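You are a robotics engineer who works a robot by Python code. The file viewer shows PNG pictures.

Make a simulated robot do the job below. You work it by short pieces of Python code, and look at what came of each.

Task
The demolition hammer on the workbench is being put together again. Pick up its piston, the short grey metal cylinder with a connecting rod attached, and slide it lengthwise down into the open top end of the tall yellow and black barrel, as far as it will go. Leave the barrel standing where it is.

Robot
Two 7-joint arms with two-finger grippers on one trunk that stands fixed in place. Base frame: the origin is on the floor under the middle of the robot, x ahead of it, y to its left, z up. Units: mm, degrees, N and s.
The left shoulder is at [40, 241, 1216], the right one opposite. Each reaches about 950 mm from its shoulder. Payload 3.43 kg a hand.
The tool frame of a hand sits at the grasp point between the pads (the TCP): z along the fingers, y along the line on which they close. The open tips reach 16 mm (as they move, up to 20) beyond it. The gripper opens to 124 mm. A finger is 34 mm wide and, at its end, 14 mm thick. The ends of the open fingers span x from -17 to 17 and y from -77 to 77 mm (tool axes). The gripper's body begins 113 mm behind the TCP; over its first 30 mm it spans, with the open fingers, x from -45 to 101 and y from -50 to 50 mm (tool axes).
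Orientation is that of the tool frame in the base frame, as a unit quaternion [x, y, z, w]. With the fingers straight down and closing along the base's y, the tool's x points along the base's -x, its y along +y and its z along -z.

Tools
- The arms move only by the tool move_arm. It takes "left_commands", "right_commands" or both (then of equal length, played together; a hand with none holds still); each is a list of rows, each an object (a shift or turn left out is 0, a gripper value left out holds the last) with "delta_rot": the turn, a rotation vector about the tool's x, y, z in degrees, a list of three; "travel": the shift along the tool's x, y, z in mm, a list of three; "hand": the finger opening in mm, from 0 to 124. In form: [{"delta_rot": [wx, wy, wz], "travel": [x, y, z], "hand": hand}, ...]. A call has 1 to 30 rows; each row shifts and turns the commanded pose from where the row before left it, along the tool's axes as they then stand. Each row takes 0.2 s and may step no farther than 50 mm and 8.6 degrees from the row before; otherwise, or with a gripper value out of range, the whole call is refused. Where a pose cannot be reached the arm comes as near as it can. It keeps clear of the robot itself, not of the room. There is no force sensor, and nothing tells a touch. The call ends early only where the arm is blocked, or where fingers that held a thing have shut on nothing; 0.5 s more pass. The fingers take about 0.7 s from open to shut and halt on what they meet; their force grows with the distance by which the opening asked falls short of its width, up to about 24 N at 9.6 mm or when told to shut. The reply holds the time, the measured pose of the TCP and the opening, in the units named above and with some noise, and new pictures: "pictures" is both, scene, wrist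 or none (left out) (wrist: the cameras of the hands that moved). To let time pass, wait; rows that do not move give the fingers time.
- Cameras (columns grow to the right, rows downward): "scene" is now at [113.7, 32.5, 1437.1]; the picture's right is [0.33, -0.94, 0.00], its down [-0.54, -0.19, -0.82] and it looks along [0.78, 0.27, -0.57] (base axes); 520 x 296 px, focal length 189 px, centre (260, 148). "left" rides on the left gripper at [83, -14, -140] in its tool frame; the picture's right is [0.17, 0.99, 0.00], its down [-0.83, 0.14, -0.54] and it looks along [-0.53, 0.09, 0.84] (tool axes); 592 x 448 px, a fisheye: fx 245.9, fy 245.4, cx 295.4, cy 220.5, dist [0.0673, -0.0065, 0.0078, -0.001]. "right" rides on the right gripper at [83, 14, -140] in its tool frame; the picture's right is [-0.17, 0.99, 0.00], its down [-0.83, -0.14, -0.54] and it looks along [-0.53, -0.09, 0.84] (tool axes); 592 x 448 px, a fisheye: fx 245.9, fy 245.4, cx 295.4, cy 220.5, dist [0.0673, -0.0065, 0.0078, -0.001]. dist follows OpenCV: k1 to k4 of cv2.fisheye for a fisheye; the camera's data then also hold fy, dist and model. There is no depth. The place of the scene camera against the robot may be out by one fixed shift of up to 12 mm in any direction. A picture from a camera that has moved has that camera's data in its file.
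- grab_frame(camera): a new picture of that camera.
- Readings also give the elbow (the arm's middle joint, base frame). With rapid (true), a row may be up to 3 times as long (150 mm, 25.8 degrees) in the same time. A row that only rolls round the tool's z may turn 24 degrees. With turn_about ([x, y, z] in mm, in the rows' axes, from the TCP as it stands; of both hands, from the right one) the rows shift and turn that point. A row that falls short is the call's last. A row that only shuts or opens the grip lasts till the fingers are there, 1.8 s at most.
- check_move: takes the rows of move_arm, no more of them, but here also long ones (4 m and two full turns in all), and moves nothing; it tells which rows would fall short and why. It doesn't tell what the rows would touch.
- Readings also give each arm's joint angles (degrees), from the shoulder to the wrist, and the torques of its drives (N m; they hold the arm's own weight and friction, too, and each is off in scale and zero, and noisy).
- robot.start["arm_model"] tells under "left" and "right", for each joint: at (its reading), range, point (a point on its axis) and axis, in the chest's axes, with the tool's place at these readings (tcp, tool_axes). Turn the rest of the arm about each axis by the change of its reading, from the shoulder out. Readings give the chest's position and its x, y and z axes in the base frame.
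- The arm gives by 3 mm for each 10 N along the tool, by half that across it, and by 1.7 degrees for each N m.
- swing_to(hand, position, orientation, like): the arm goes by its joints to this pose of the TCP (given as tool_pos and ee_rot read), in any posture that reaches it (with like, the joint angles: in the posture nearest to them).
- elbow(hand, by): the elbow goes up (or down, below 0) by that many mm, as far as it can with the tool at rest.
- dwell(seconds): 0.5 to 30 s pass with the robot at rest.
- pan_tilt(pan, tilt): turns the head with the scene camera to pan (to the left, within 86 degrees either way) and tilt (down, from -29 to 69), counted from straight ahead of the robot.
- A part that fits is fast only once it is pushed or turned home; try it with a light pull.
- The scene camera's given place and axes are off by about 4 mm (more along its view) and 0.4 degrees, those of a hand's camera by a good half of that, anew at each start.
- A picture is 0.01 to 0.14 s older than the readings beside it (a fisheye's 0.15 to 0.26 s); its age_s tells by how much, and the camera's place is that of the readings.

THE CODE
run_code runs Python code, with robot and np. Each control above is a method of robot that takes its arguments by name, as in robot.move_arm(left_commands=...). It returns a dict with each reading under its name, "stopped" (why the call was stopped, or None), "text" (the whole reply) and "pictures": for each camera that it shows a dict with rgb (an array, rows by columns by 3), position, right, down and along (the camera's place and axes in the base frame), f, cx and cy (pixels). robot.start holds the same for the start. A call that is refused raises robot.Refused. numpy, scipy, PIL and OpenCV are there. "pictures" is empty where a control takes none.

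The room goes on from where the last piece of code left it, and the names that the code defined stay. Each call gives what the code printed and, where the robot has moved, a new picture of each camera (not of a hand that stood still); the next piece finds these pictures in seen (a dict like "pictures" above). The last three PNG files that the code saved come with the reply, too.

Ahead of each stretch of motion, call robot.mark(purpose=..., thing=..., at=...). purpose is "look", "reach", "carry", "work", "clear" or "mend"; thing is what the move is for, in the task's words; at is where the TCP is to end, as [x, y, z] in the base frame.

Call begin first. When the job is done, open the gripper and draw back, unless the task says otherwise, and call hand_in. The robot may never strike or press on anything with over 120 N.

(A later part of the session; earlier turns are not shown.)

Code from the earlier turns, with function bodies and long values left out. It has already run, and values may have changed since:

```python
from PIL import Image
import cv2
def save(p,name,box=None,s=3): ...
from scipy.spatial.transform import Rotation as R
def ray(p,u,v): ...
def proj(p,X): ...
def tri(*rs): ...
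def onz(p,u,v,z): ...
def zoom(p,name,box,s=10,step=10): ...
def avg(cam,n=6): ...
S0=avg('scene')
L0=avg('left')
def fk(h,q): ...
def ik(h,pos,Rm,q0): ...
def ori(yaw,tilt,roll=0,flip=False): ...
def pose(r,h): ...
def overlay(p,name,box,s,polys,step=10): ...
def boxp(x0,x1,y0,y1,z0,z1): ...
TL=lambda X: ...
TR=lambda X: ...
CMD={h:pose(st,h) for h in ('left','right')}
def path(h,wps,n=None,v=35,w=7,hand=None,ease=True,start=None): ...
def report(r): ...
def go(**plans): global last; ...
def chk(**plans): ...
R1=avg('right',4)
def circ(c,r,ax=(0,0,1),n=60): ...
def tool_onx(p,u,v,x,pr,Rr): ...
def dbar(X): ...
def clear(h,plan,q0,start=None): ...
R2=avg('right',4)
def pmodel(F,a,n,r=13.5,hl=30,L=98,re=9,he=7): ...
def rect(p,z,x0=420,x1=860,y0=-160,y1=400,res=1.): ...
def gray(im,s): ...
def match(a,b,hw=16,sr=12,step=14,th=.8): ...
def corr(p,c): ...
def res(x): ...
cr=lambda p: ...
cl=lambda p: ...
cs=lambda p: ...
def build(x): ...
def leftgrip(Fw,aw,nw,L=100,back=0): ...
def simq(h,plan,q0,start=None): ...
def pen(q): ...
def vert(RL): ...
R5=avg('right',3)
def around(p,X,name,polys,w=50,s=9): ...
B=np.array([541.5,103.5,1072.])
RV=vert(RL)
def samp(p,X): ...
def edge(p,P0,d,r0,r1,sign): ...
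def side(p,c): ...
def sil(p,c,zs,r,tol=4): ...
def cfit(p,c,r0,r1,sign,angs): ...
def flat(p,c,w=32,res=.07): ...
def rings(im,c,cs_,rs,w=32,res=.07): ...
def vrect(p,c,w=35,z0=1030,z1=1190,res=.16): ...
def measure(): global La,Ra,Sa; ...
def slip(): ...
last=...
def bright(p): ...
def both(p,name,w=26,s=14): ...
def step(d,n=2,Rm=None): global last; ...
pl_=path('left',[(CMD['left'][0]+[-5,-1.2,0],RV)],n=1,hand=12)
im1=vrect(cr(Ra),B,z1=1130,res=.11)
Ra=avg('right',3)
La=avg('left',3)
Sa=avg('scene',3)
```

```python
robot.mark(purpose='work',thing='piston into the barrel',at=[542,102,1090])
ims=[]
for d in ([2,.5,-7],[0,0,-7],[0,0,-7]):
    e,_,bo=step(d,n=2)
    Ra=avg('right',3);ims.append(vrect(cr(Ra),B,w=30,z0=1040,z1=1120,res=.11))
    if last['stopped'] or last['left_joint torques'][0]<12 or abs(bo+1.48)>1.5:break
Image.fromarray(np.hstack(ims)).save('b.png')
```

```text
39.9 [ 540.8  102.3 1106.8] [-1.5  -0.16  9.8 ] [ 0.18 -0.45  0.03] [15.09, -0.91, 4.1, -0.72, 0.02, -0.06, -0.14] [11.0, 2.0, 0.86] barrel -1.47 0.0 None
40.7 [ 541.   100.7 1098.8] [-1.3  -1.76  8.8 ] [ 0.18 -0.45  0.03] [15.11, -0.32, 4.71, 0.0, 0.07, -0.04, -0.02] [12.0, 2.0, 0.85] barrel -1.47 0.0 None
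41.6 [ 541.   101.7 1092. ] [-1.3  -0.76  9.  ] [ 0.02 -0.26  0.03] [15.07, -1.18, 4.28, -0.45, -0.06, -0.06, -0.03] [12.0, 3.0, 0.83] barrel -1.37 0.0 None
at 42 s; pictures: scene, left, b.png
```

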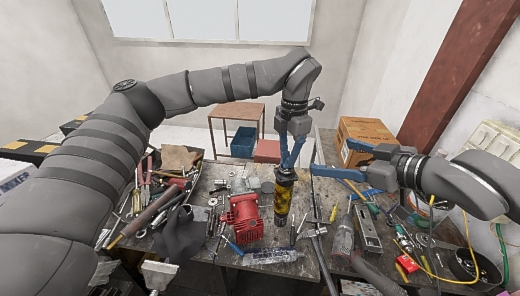

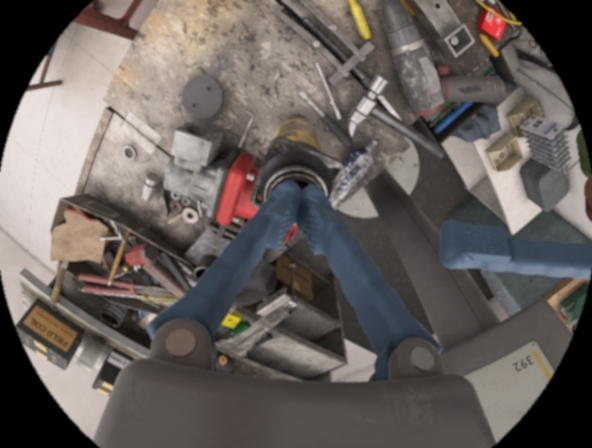

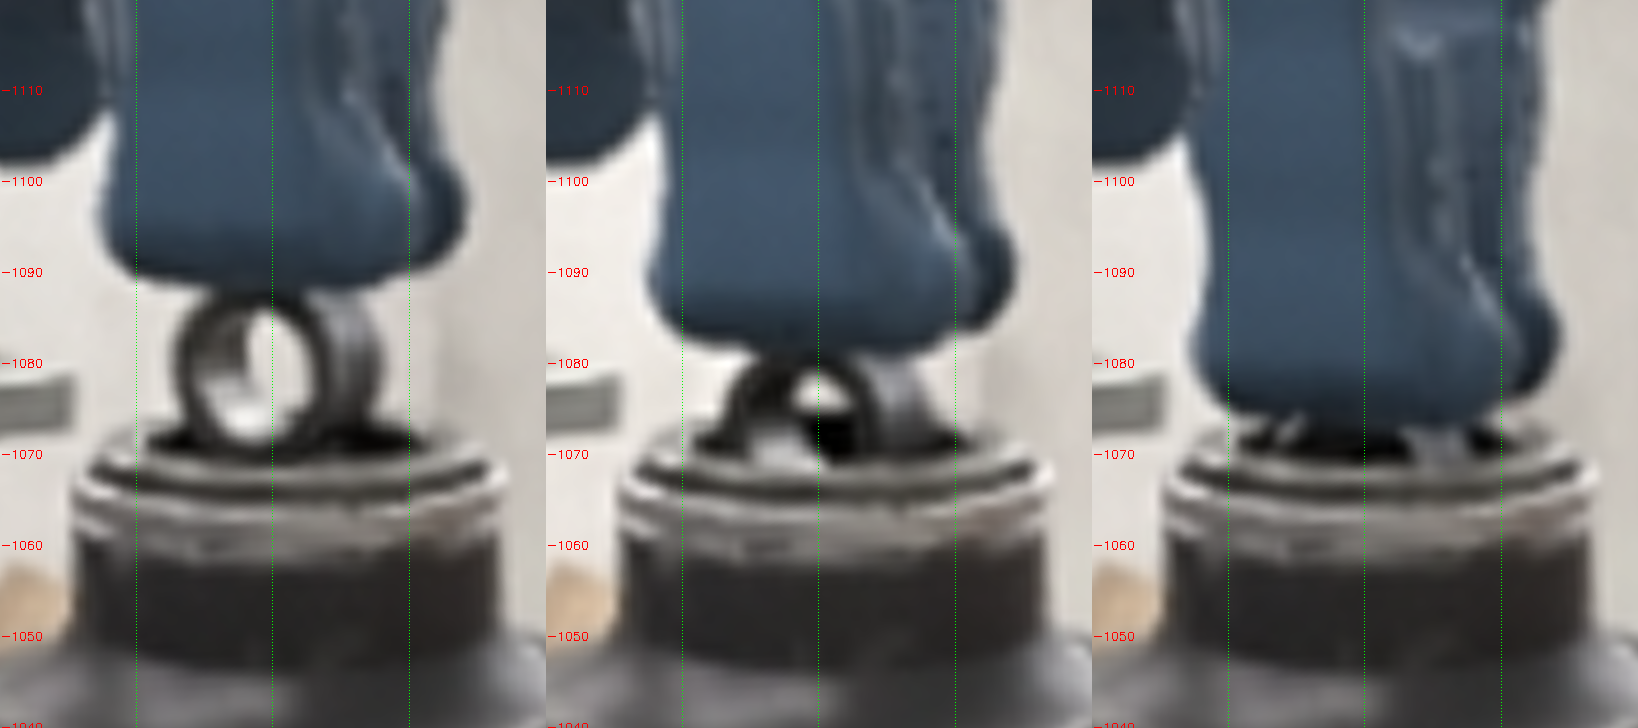

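```python
robot.mark(purpose='work',thing='piston into the barrel',at=[542,102,1086])
ims=[]
for d in ([0,0,-3],[0,0,-3],[0,0,-3]):
    e,_,bo=step(d,n=1)
    Ra=avg('right',3);ims.append(vrect(cr(Ra),B,w=30,z0=1040,z1=1120,res=.11))
    if last['stopped'] or last['left_joint torques'][0]<12 or abs(bo+1.48)>1.5:break
Image.fromarray(np.hstack(ims)).save('b.png')
```

```text
42.2 [ 540.5  101.1 1088.5] [-1.8  -1.36  8.5 ] [ 0.18 -0.45 -0.12] [15.13, -0.02, 4.55, 0.09, 0.03, -0.12, -0.02] [12.0, 3.0, 0.83] barrel -1.38 0.0 None
42.8 [ 541.6  101.7 1085.8] [-0.7  -0.76  8.8 ] [ 0.18 -0.45  0.03] [15.51, -0.62, 4.3, -0.14, 0.02, -0.12, -0.04] [12.0, 3.0, 0.82] barrel -1.47 0.0 None
43.3 [ 540.   101.4 1082.1] [-2.3  -1.06  8.1 ] [ 0.18 -0.45  0.03] [15.24, -0.88, 4.14, -0.48, -0.04, -0.08, -0.04] [9.0, -3.0, 0.8] barrel -1.48 0.0 None
at 43 s; pictures: scene, left, b.png
```

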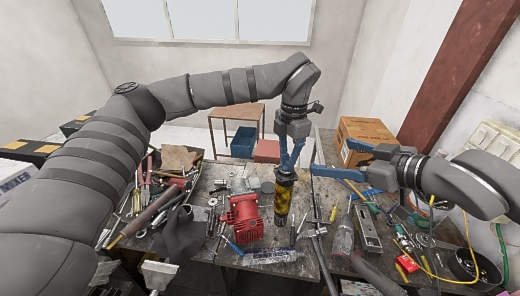

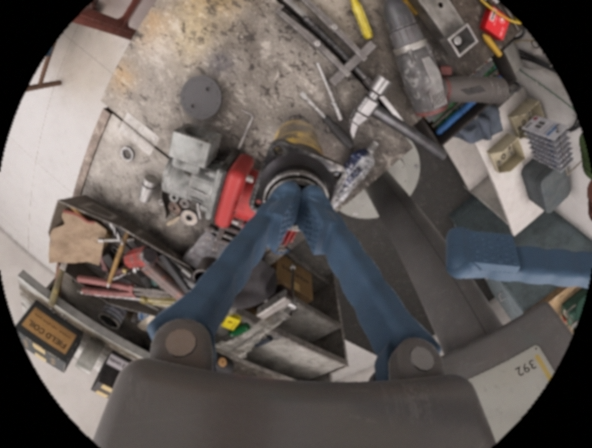

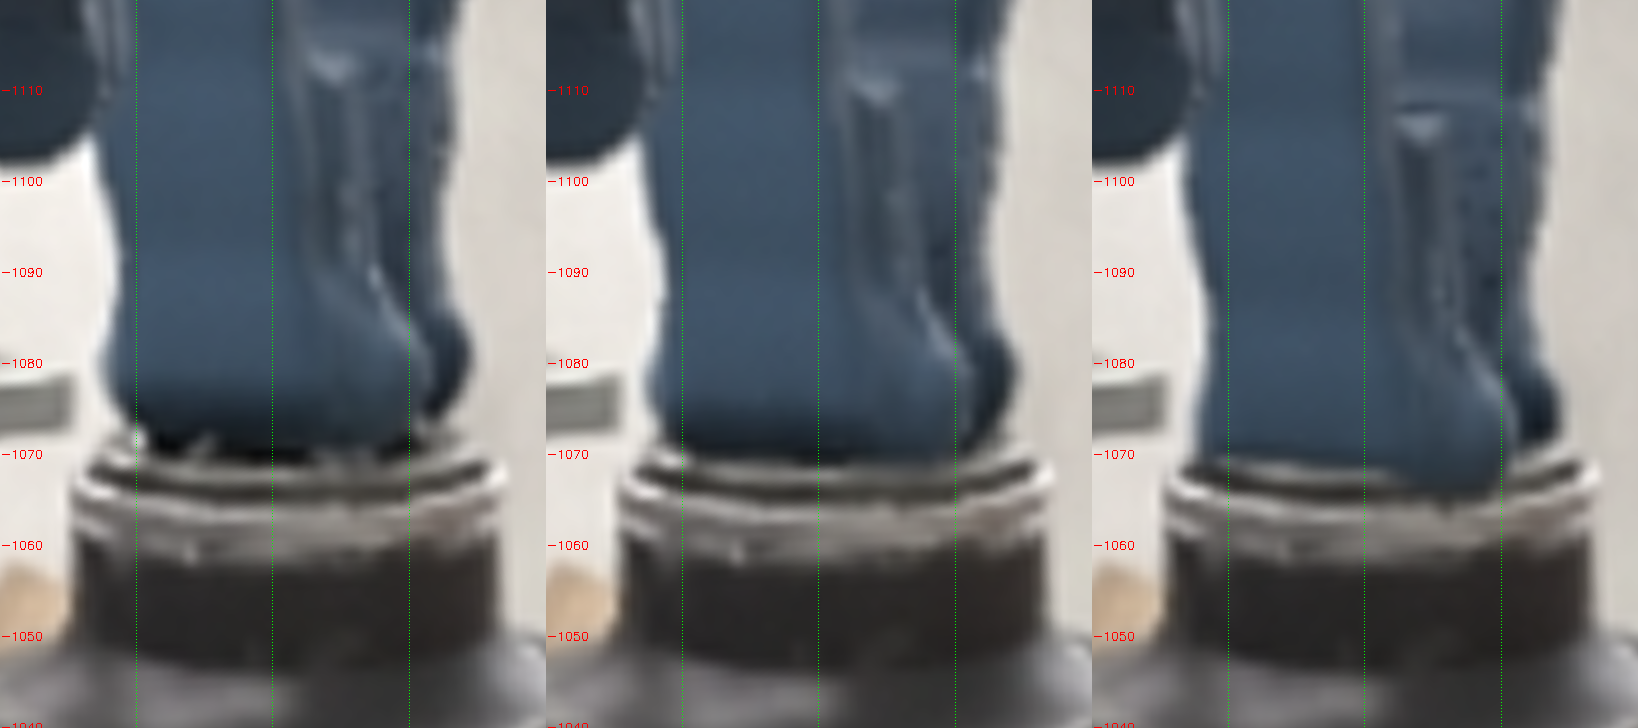

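```python
robot.mark(purpose='work',thing='piston into the barrel',at=[542,102,1078])
ims=[]
for d in ([0,0,-3],[0,0,-3],[0,0,-3]):
    e,_,bo=step(d,n=1)
    Ra=avg('right',3);ims.append(vrect(cr(Ra),B,w=30,z0=1040,z1=1120,res=.11))
    if last['stopped'] or last['left_joint torques'][0]<12.5 or abs(bo+1.48)>1.5:break
Image.fromarray(np.hstack(ims)).save('b.png')
La=avg('left',3);around(cl(La),B,'a.png',[],45,10)
```

```text
43.8 [ 541.9  101.2 1082.6] [-0.4  -1.26 11.6 ] [ 0.23 -0.34  0.03] [14.84, -0.56, 3.91, 0.15, 0.06, -0.21, -0.09] [10.0, -4.0, 0.83] barrel -1.34 0.0 None
44.2 [ 541.9  101.1 1082.4] [-0.4  -1.36 14.4 ] [ 0.03 -0.51  0.03] [11.35, -0.82, 1.79, 0.51, 0.03, -0.32, -0.05] [11.0, -4.0, 0.85] barrel 1.51 0.0 None
at 44 s; pictures: scene, b.png, a.png
```

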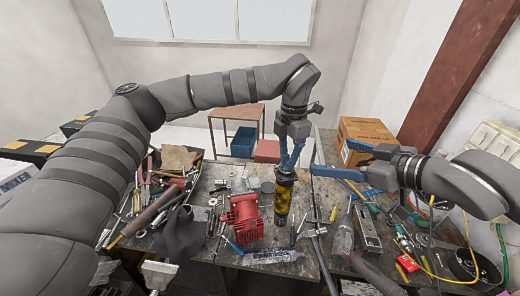

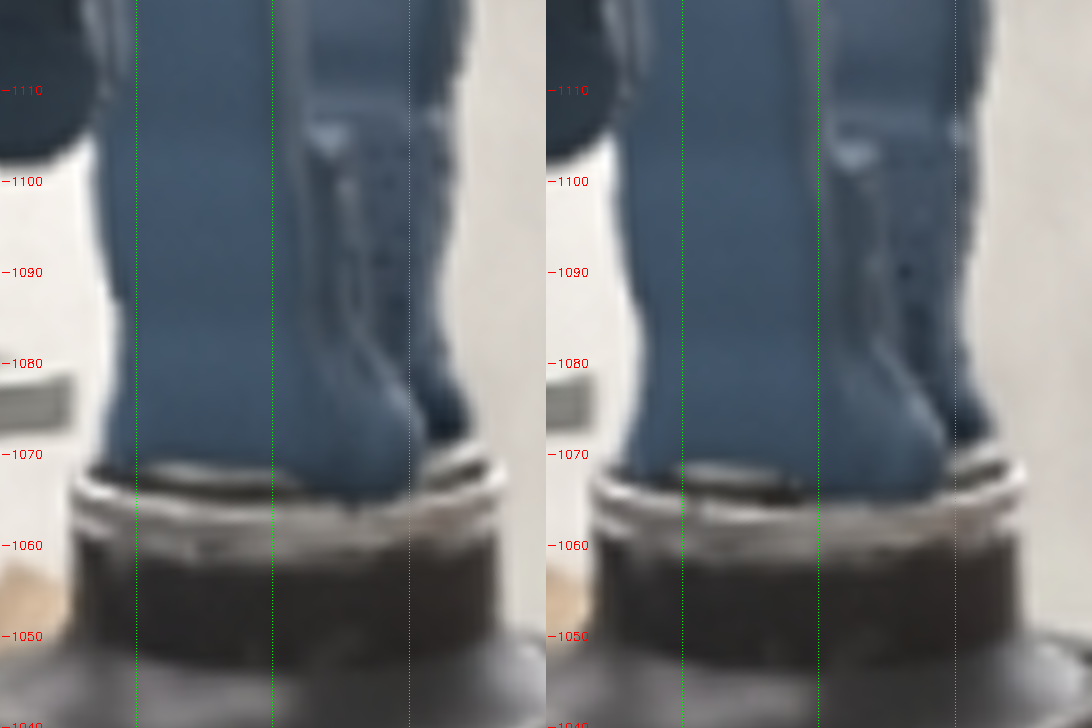

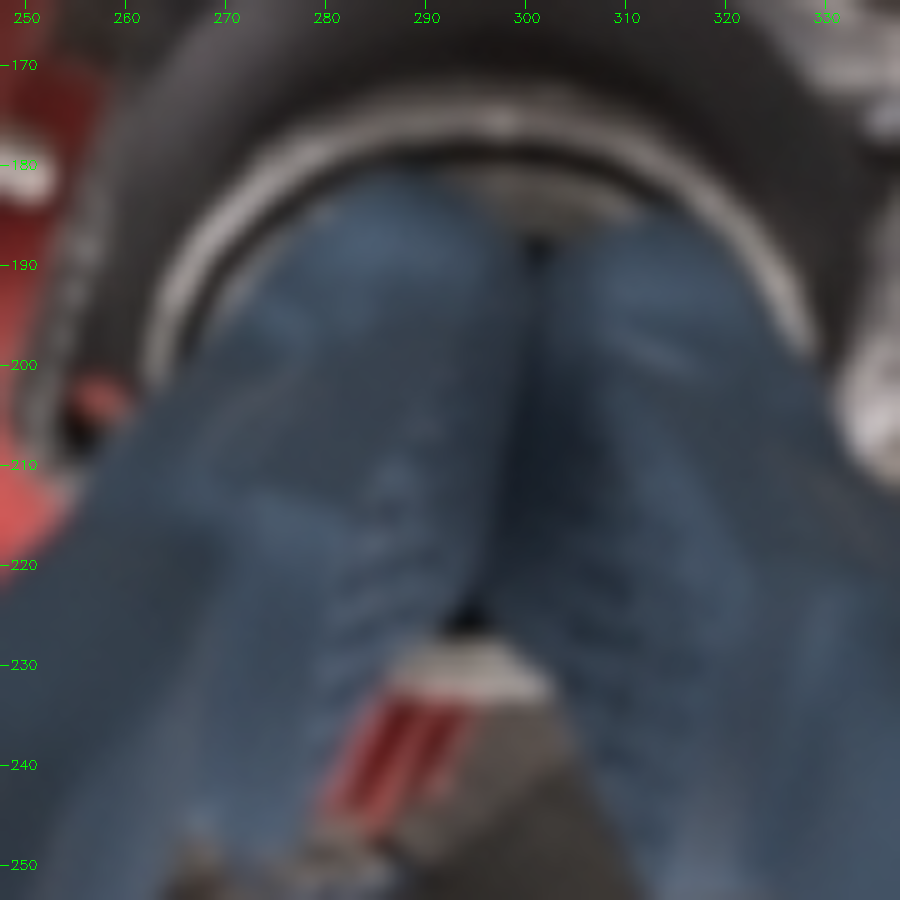

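```python
robot.mark(purpose='clear',thing='piston in the barrel',at=[542,102,1125])
step([0,0,15],n=4)
go(left=path('left',[(np.r_[CMD['left'][0][:2],1125],RV)],n=4))
print(last['left_joint torques'])
Ra=avg('right',4);La=avg('left',6);Sa=avg('scene',4)
print(sil(cr(Ra),B,[1054,1056,1058,1060],23.5)[1][:,1].mean())
Image.fromarray(np.hstack([vrect(cr(Ra),B),vrect(cs(Sa),B)])).save('b.png')
around(cl(La),B,'a.png',[],45,10);around(bright(cl(La)),B,'c.png',[],30,14)
```

```text
45.2 [ 541.3  100.7 1085.6] [-1.   -1.76  2.6 ] [ 0.15  0.06 -0.07] [22.25, 0.02, 8.5, -1.55, -0.08, 0.11, -0.15] [10.0, -3.0, 0.81] barrel 0.05 0.0 None
t 46.5 stopped None
left [ 540.9  101.7 1128.4] err [-1.4  -0.76  3.4 ] [0.15 0.06 0.03] open 0.0 elbow [366.0, 378.9, 1310.9] q [105.9, 27.1, -87.8, 88.9, -119.0, 123.7, -25.1]
right [ 538.3  -19.  1143.9] err [-1.7  1.  -0.1] [-0.31  0.17 -0.05] open 123.9 elbow [291.4, -506.4, 1219.4] q [90.0, 51.3, -85.1, 128.8, -141.7, 45.1, -155.8]
[22.49, 0.3, 8.59, -1.45, -0.18, 0.05, -0.11]
0.05000000000000071
at 46 s; pictures: scene, left, b.png, a.png, c.png
```

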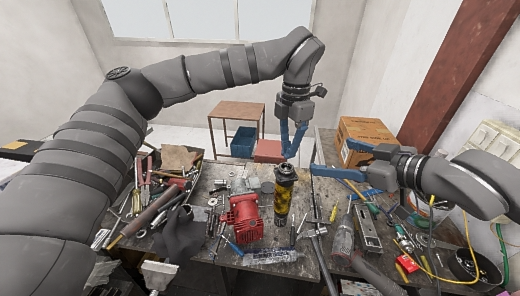

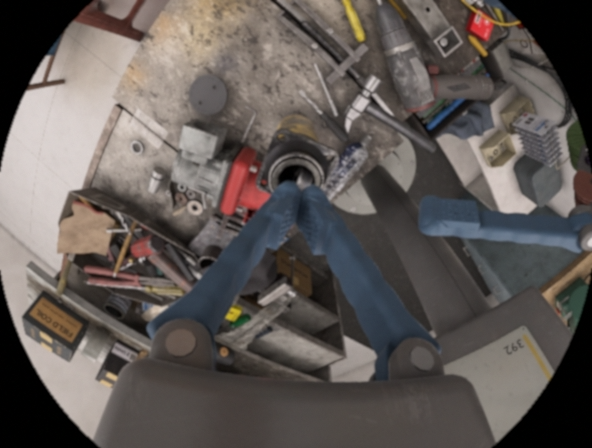

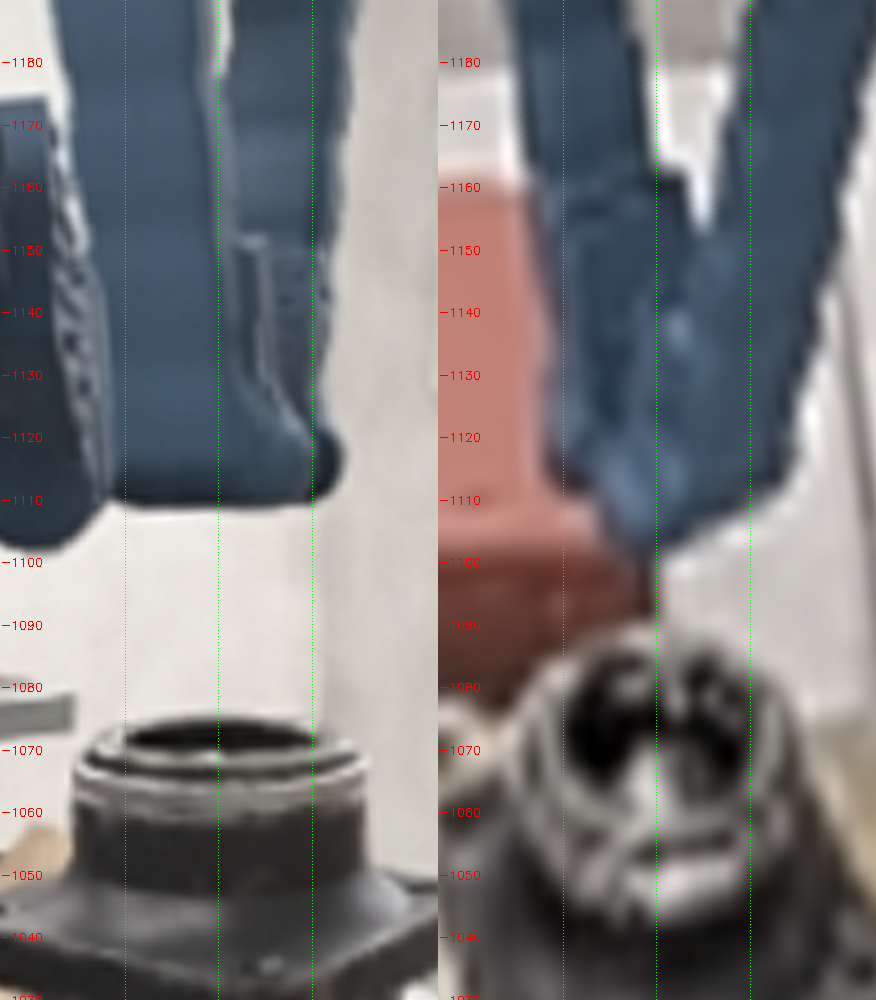

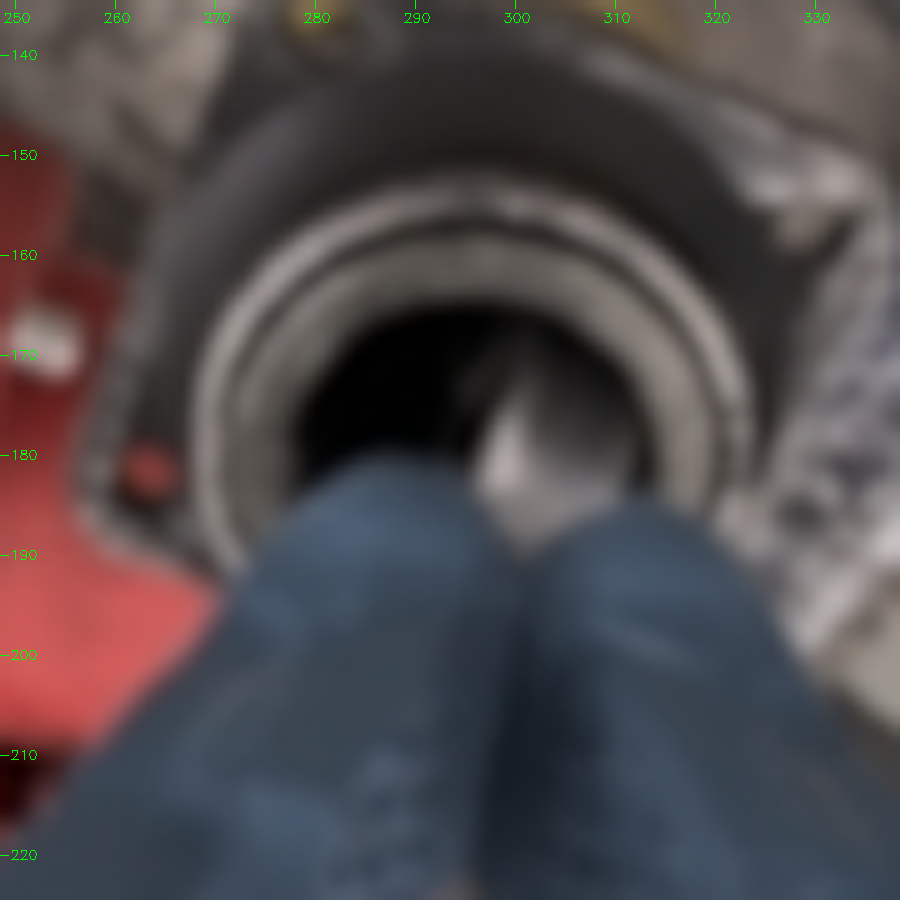

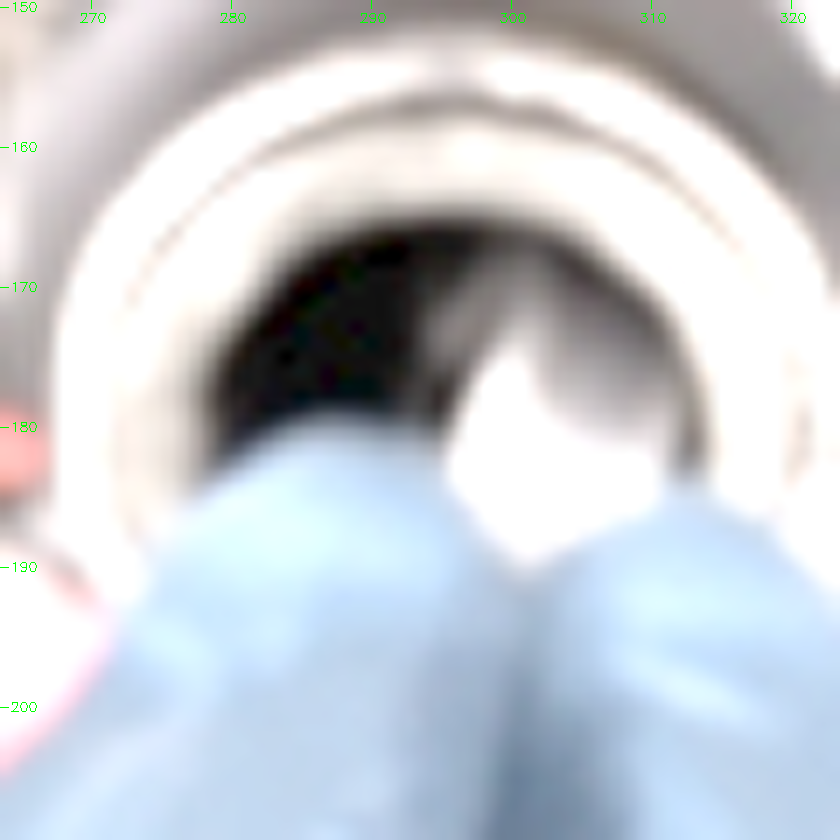

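```python
c0=np.array([541.,101.5,1069]);print(cfit(cl(La),c0,22,27,-1,np.arange(-140,51,5)))
print('eye',onz(cl(La),302,184,1068.5))
RT=RV@R.from_rotvec([0,45,0],degrees=True).as_matrix();print(RT)
ct=np.array([-10.5,32,12.5])
Bn=np.array([541.,102.8,1071.5])
hover=Bn+[-1.5,-1.5,11]-RT@ct
Rm_=RV@R.from_rotvec([0,27,0],degrees=True).as_matrix()
plL=path('left',[(Bn+[-1.5,-1.5,28]-Rm_@(ct-[0,8,0]),Rm_),(hover,RT)],v=20,w=6.5,hand=50)
print(hover);chk(left=plL)
Q,e=simq('left',plL,last['left_joint angles']);print(e,Q[-1].round(),fk('left',Q[-1])[2][[3,5]])
```

```text
(array([540.44, 102.8 ,  24.44]), np.float64(0.44651100329100374))
eye [ 533.77  100.72 1068.5 ]
[[ 0.5  -0.71  0.5 ]
 [-0.5  -0.7  -0.5 ]
 [ 0.71 -0.   -0.71]]
[ 561.26  124.81 1098.76]
every row is in reach
0.00012815104651045148 [  76.   54.  -63.  120. -126.   77.   -1.] [[ 274.63  520.58 1170.83]
 [ 439.45  248.1  1271.93]]
at 46 s; pictures: scene
```

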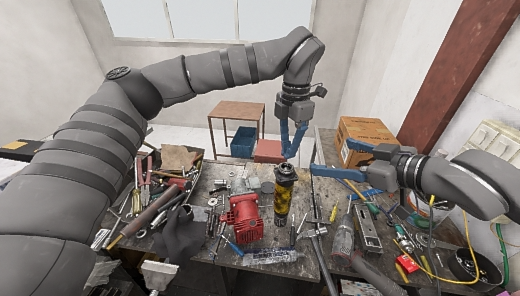

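```python
print('shelf corner',tri(ray(L0,463,330),ray(S0,150,128)))
print('tape',tri(ray(L0,538,281),ray(S0,90,146)))
print('vise cloth',tri(ray(L0,391,190),ray(S0,186,209)))
for z in (1000,1050): print(onz(S0,72,192,z),onz(L0,540,215,z))
```

```text
shelf corner (array([ 673.78,  768.  , 1008.88]), [8.2, 8.2])
tape (array([ 437.09,  780.9 , 1055.05]), [9.1, 9.1])
vise cloth (array([399.81, 382.57, 935.33]), [1.0, 1.0])
[ 301.49  704.27 1000.  ] [ 315.35  686.44 1000.  ]
[ 280.01  627.43 1050.  ] [ 309.83  602.14 1050.  ]
at 46 s; pictures: none, as the robot has not moved
```

```python
robot.mark(purpose='reach',thing='top of the connecting rod',at=list(hover))
go(left=plL);print(last['left_joint torques'])
Ra=avg('right',4);La=avg('left',6);Sa=avg('scene',4)
pl,Rl=pose(last,'left');cw=pl+Rl@ct;print(cw)
Image.fromarray(np.hstack([vrect(cr(Ra),Bn,w=40,z1=1130,res=.11),vrect(cs(Sa),Bn,w=40,z1=1130,res=.11)])).save('b.png')
around(cl(La),Bn,'a.png',[circ(Bn,16),[cw],circ(cw,6.5,cw-La['position']),[cw,cw-[0,0,25]]],45,10)
```

```text
t 48.8 stopped None
left [ 559.1  124.2 1101.3] err [-2.16 -0.61  2.54] [ 0.14 -0.18 -0.06] open 49.5 elbow [276.9, 519.8, 1167.1] q [74.9, 53.4, -61.1, 120.5, -126.7, 78.4, -2.0]
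right [ 538.3  -19.1 1143.8] err [-1.7  0.9 -0.2] [-0.31  0.17 -0.05] open 123.9 elbow [294.8, -512.3, 1215.9] q [90.0, 51.3, -85.1, 128.8, -141.7, 45.0, -155.8]
[17.42, 2.78, 9.21, 0.56, -0.55, -0.75, -0.06]
[ 537.37  100.75 1084.91]
at 49 s; pictures: scene, left, b.png, a.png
```

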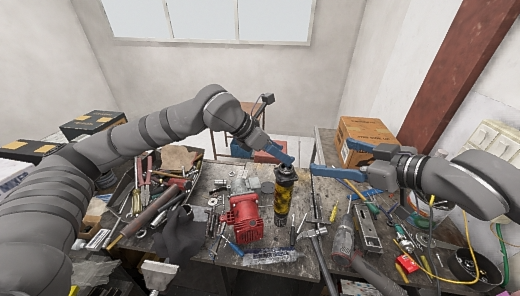

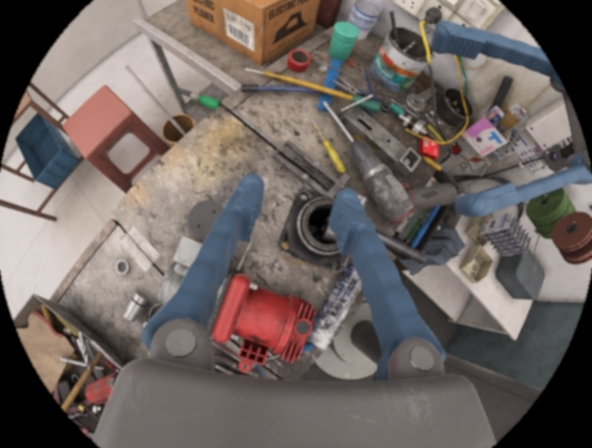

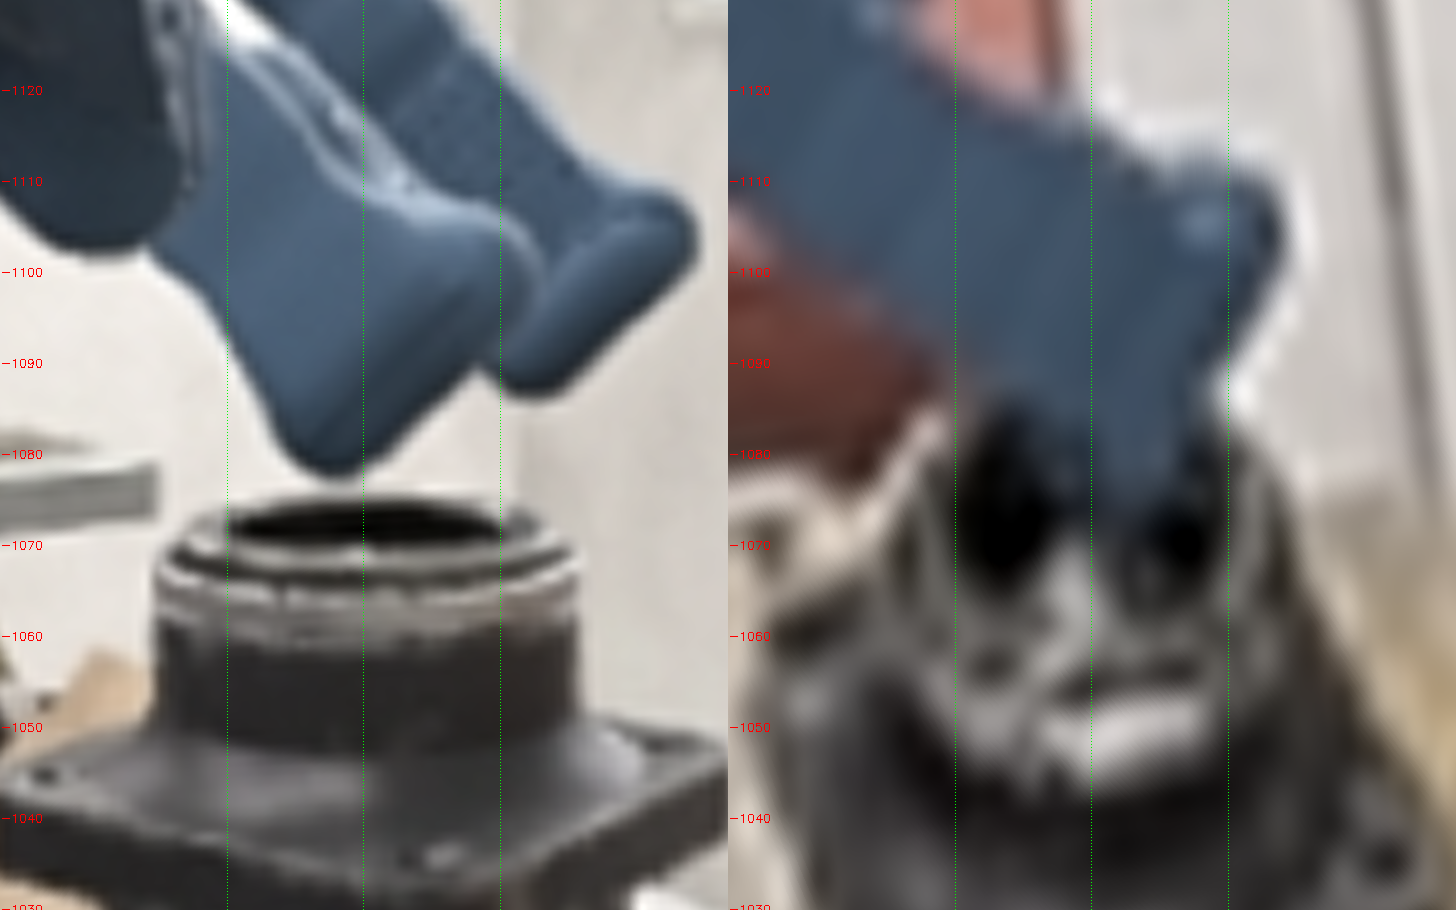

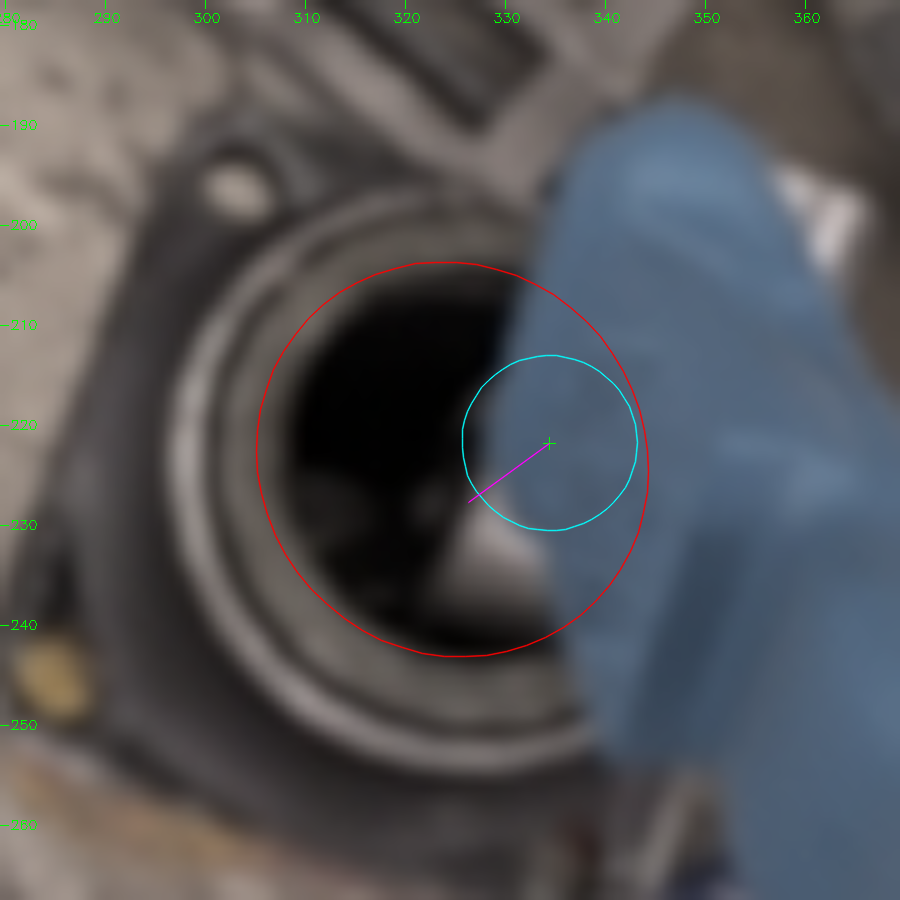

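```python
robot.mark(purpose='work',thing='piston into the barrel',at=list(hover+[2,2,-26]))
ims=[]
for d in ([0,0,-13],[1,1,-5],[1,1,-5],[0,0,-4],[0,0,-4]):
    e,_,bo=step(d,n=3 if d[2]<-10 else 2)
    Ra=avg('right',3);ims.append(vrect(cr(Ra),Bn,w=38,z0=1040,z1=1120,res=.14))
    if last['stopped'] or last['left_joint torques'][0]<8.3 or abs(bo-.05)>1.2:break
while len(ims)<6: ims.append(ims[0]*0)
Image.fromarray(np.vstack([np.hstack(ims[:3]),np.hstack(ims[3:])])).save('b.png')
La=avg('left',3);around(cl(La),Bn,'a.png',[],45,10)
```

```text
49.8 [ 560.6  123.5 1090.3] [-0.66 -1.31  4.54] [-0.19 -0.04 -0.08] [14.22, 3.64, 6.0, 0.43, -0.26, 0.12, -0.23] [-6.0, 5.0, 0.08] barrel 0.09 49.5 None
50.5 [ 561.8  125.6 1089.6] [-0.46 -0.21  8.84] [-0.45 -0.1  -0.19] [11.84, 3.96, 3.84, -0.03, -0.14, 0.81, -0.33] [2.0, 5.0, 0.16] barrel 0.16 49.5 None
51.4 [ 561.3  126.  1085.2] [-1.96 -0.81  9.44] [-0.61 -0.26  0.04] [10.64, 4.28, 2.19, 0.59, -0.29, 1.08, -0.34] [0.0, 2.0, 0.09] barrel 0.10 49.5 None
52.2 [ 561.5  125.9 1079.9] [-1.76 -0.91  8.14] [-0.67 -0.12 -0.01] [10.68, 4.21, 2.29, 0.25, -0.29, 1.09, -0.39] [-2.0, 3.0, 0.2] barrel 0.15 49.5 None
53.0 [ 562.6  126.7 1075.6] [-0.66 -0.11  7.84] [-0.61 -0.26  0.04] [10.64, 4.2, 2.53, 0.48, -0.31, 1.07, -0.37] [-2.0, 4.0, 0.1] barrel 0.14 49.5 None
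at 53 s; pictures: scene, left, b.png, a.png
```

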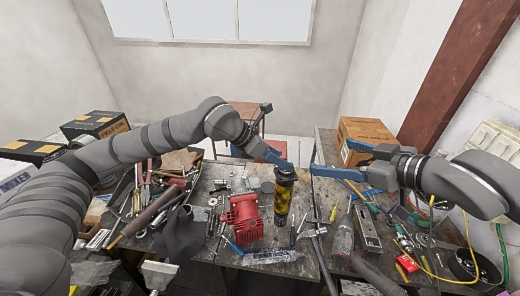

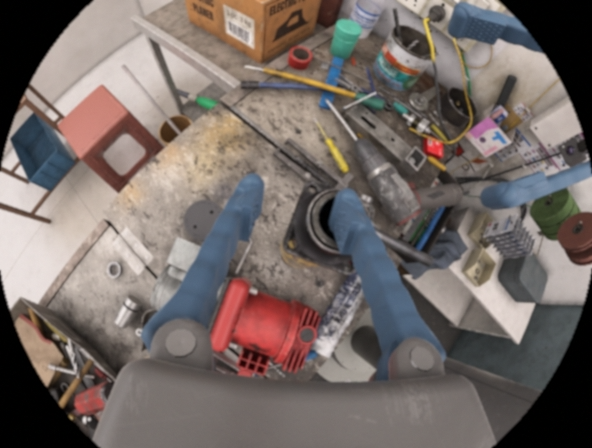

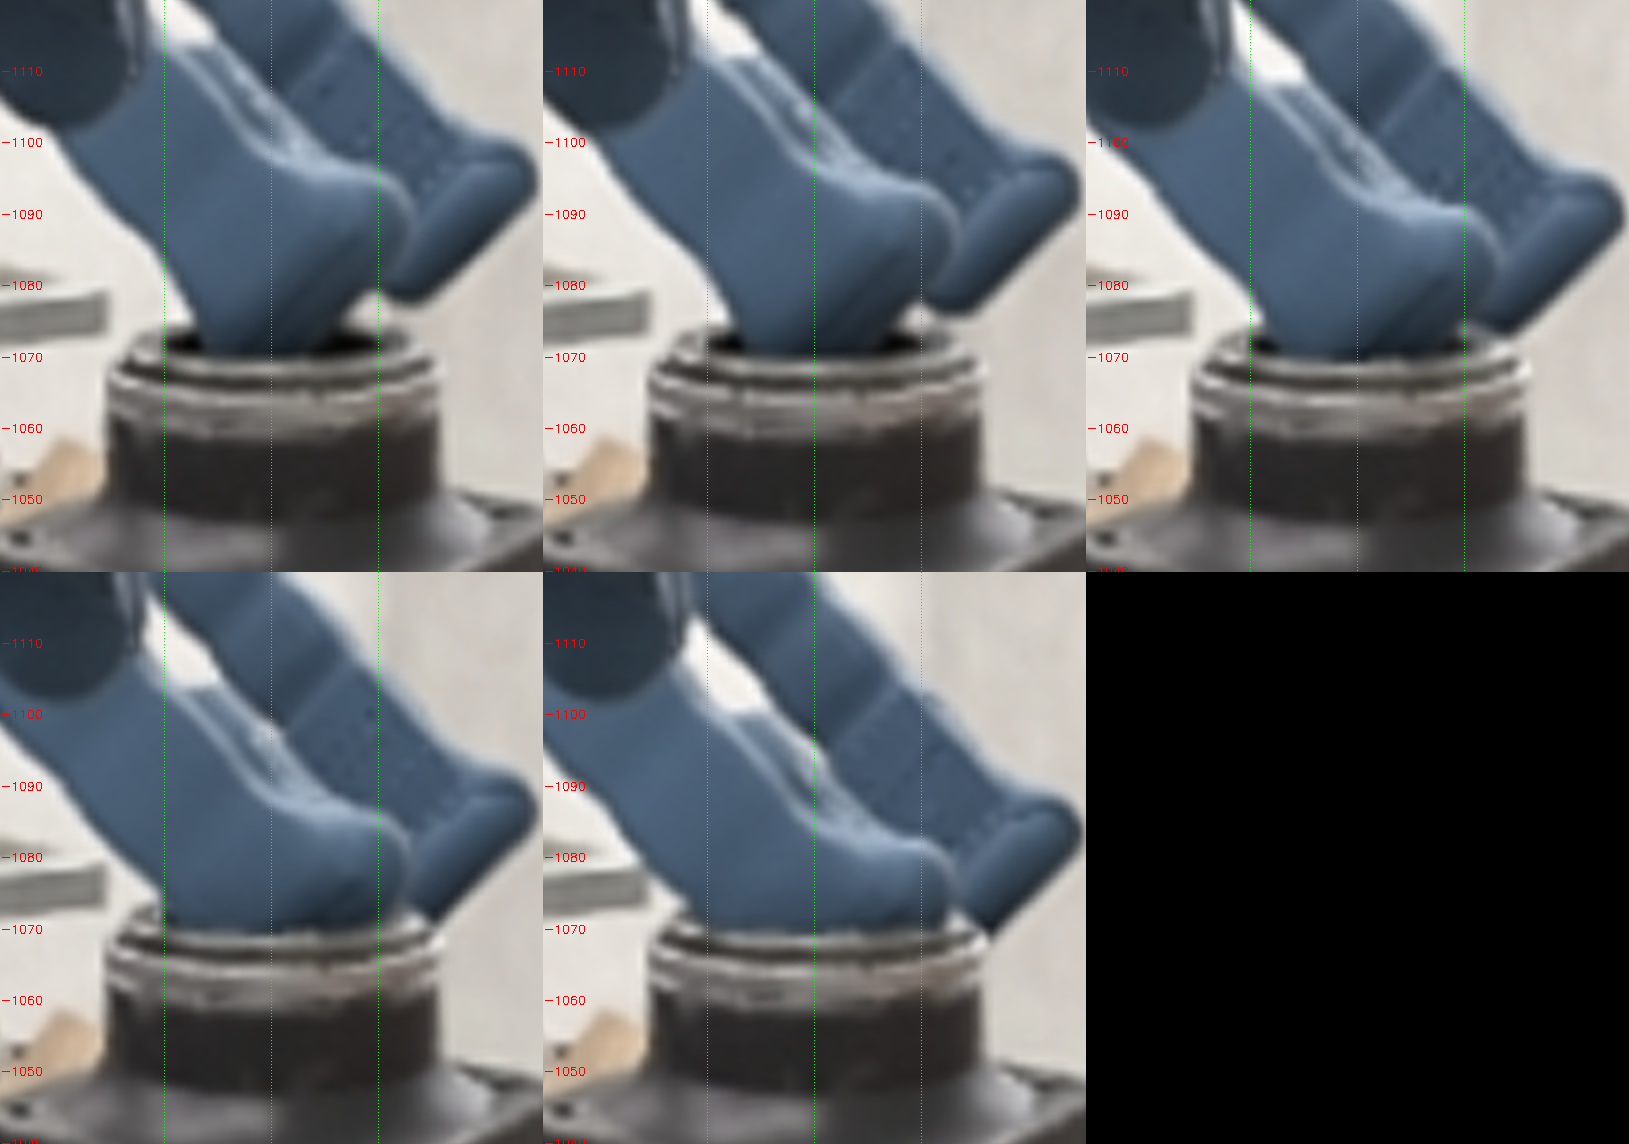

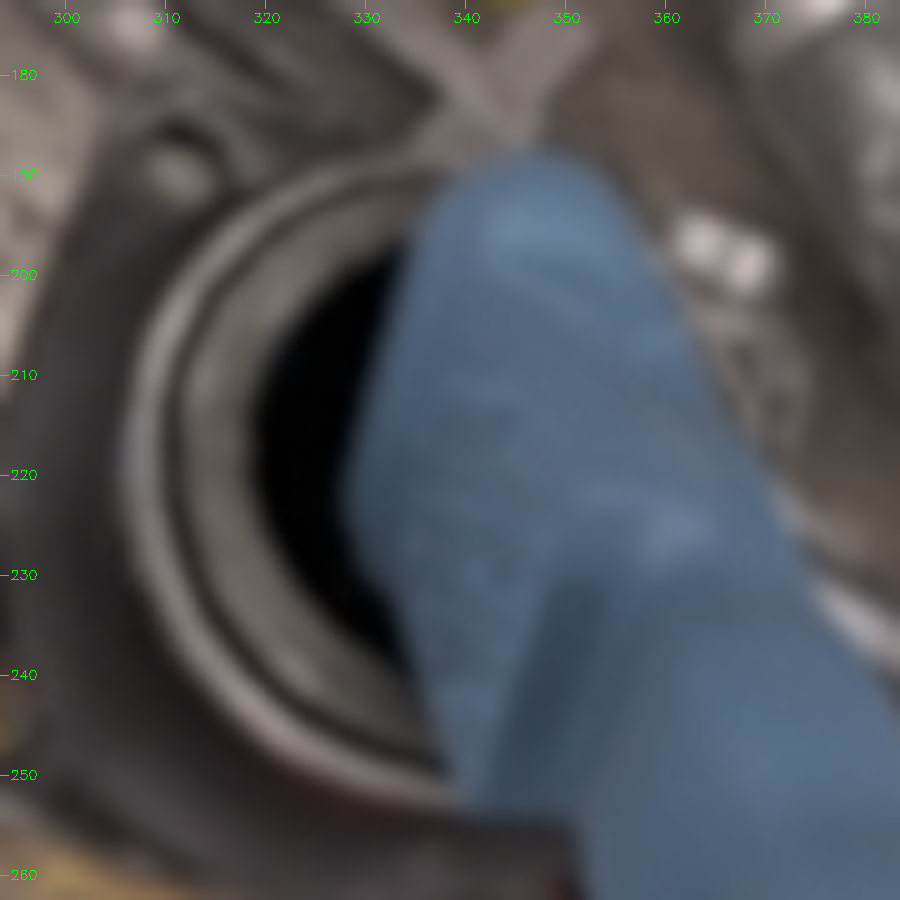

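```python
robot.mark(purpose='work',thing='piston into the barrel',at=list(hover+[2,2,-33]))
ims=[]
for d in ([0,0,-3],[0,0,-2.5],[0,0,-2.5],[0,0,-2.5]):
    e,_,bo=step(d,n=1)
    Ra=avg('right',3);ims.append(vrect(cr(Ra),Bn,w=38,z0=1040,z1=1120,res=.14))
    if last['stopped'] or last['left_joint torques'][0]<8.8 or abs(bo-.1)>.9:break
while len(ims)<6: ims.append(ims[0]*0)
Image.fromarray(np.vstack([np.hstack(ims[:3]),np.hstack(ims[3:])])).save('b.png')
La=avg('left',3);around(cl(La),Bn,'a.png',[],45,10)
```

```text
53.5 [ 562.9  126.8 1074.3] [-0.36 -0.01  9.54] [-0.75 -0.32  0.02] [9.43, 4.35, 1.54, 0.3, -0.14, 1.28, -0.42] [20.0, 0.0, 0.04] barrel 0.27 49.5 None
53.8 [ 562.8  126.6 1074.2] [-0.46 -0.21 11.94] [-0.9  -0.3   0.04] [8.64, 3.59, 0.4, 0.77, 0.06, 1.55, -0.41] [-4.0, 5.0, 0.12] barrel 0.18 49.3 None
at 54 s; pictures: scene, b.png, a.png
```

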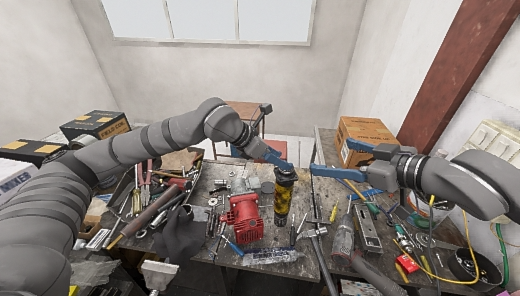

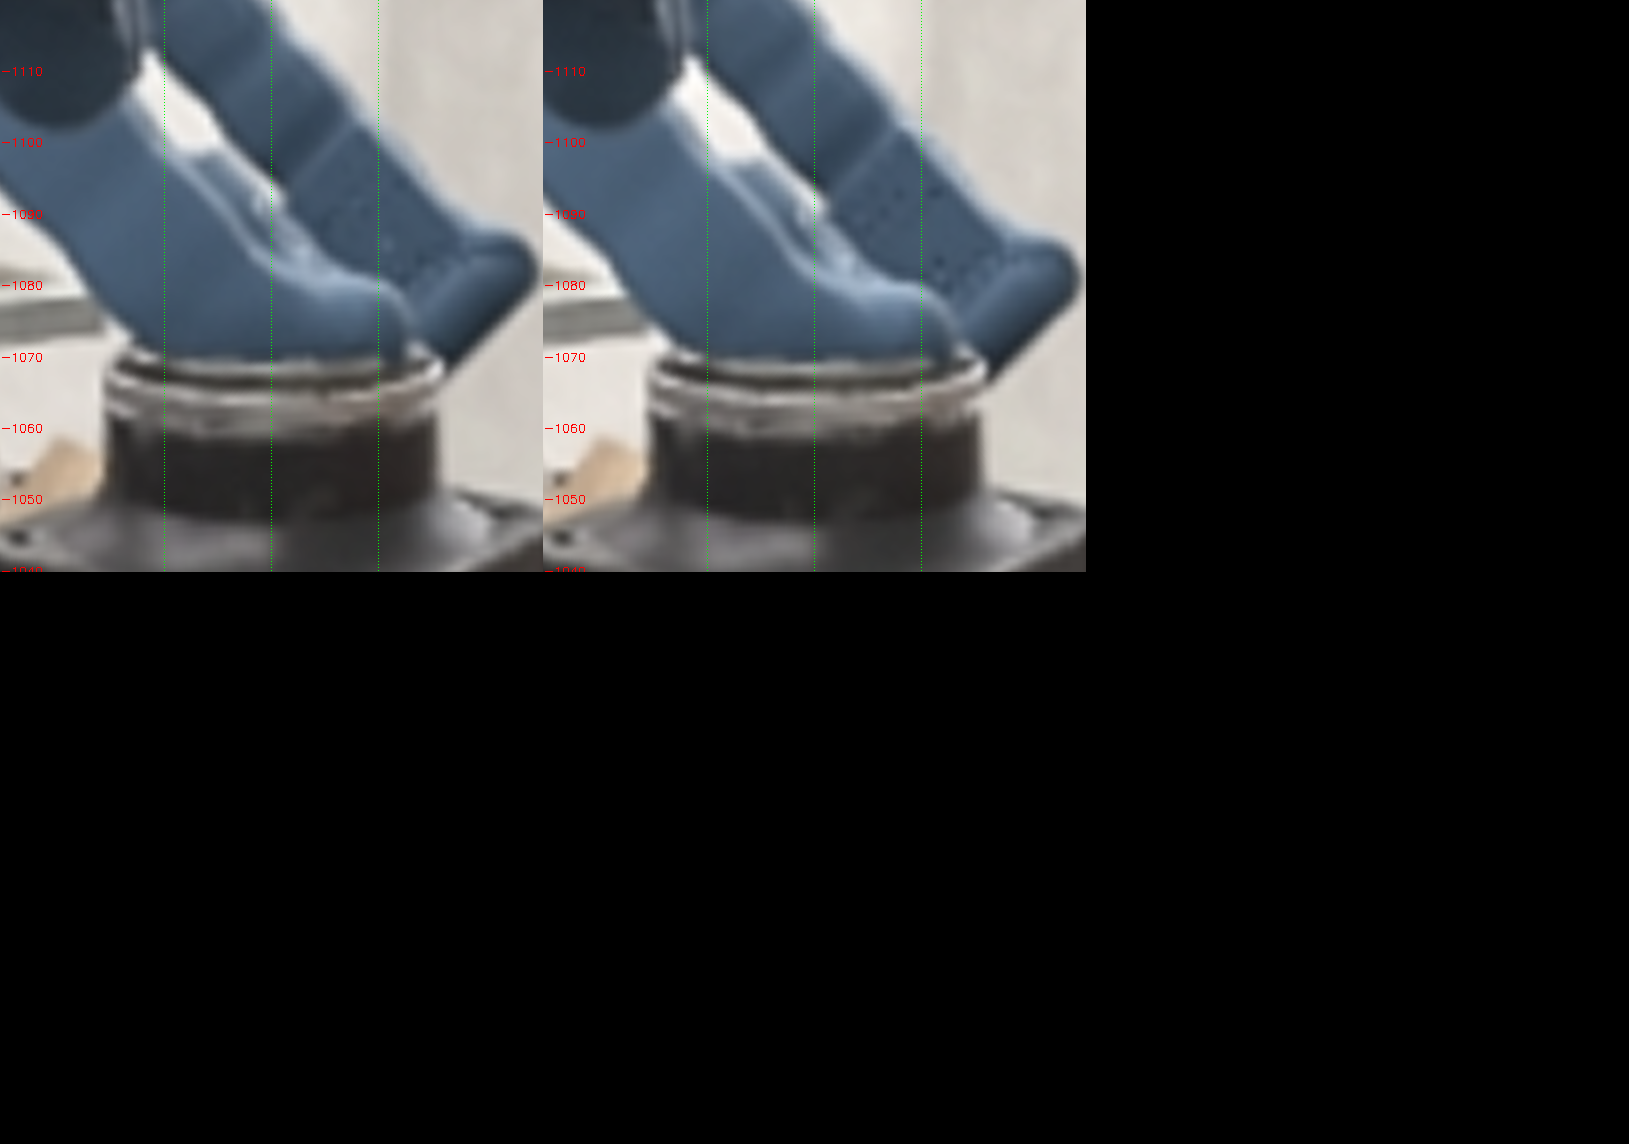

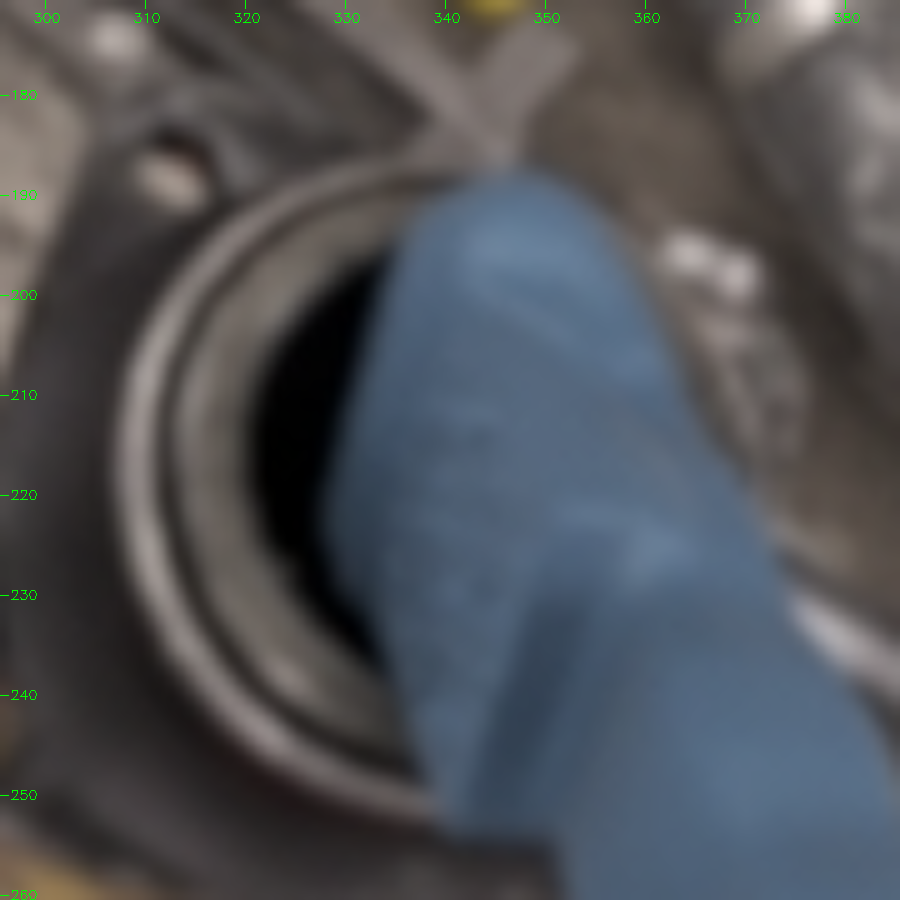

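```python
def grid(p,z,x0,x1,y0,y1,res):
    im=rect(p,z,x0,x1,y0,y1,res).copy()
    for x in range(x0,x1,20): cv2.putText(im,'-%d'%x,(0,int((x1-x)/res)+4),0,.4,(0,255,0),1)
    for y in range(y0,y1,20):
        X=int((y1-y)/res);cv2.line(im,(X,0),(X,8),(0,255,0));cv2.putText(im,'%d'%y,(X-14,20),0,.4,(0,255,0),1)
    return im
Image.fromarray(np.hstack([grid(cr(p),808,560,760,-160,0,.28) for p in (R1,R2,R5)])).save('a.png')
zoom(R2,'b.png',(60,0,160,160),6)
zoom(R1,'c.png',(215,80,285,165),10)
```

```text
at 54 s; pictures: a.png, b.png, c.png
```

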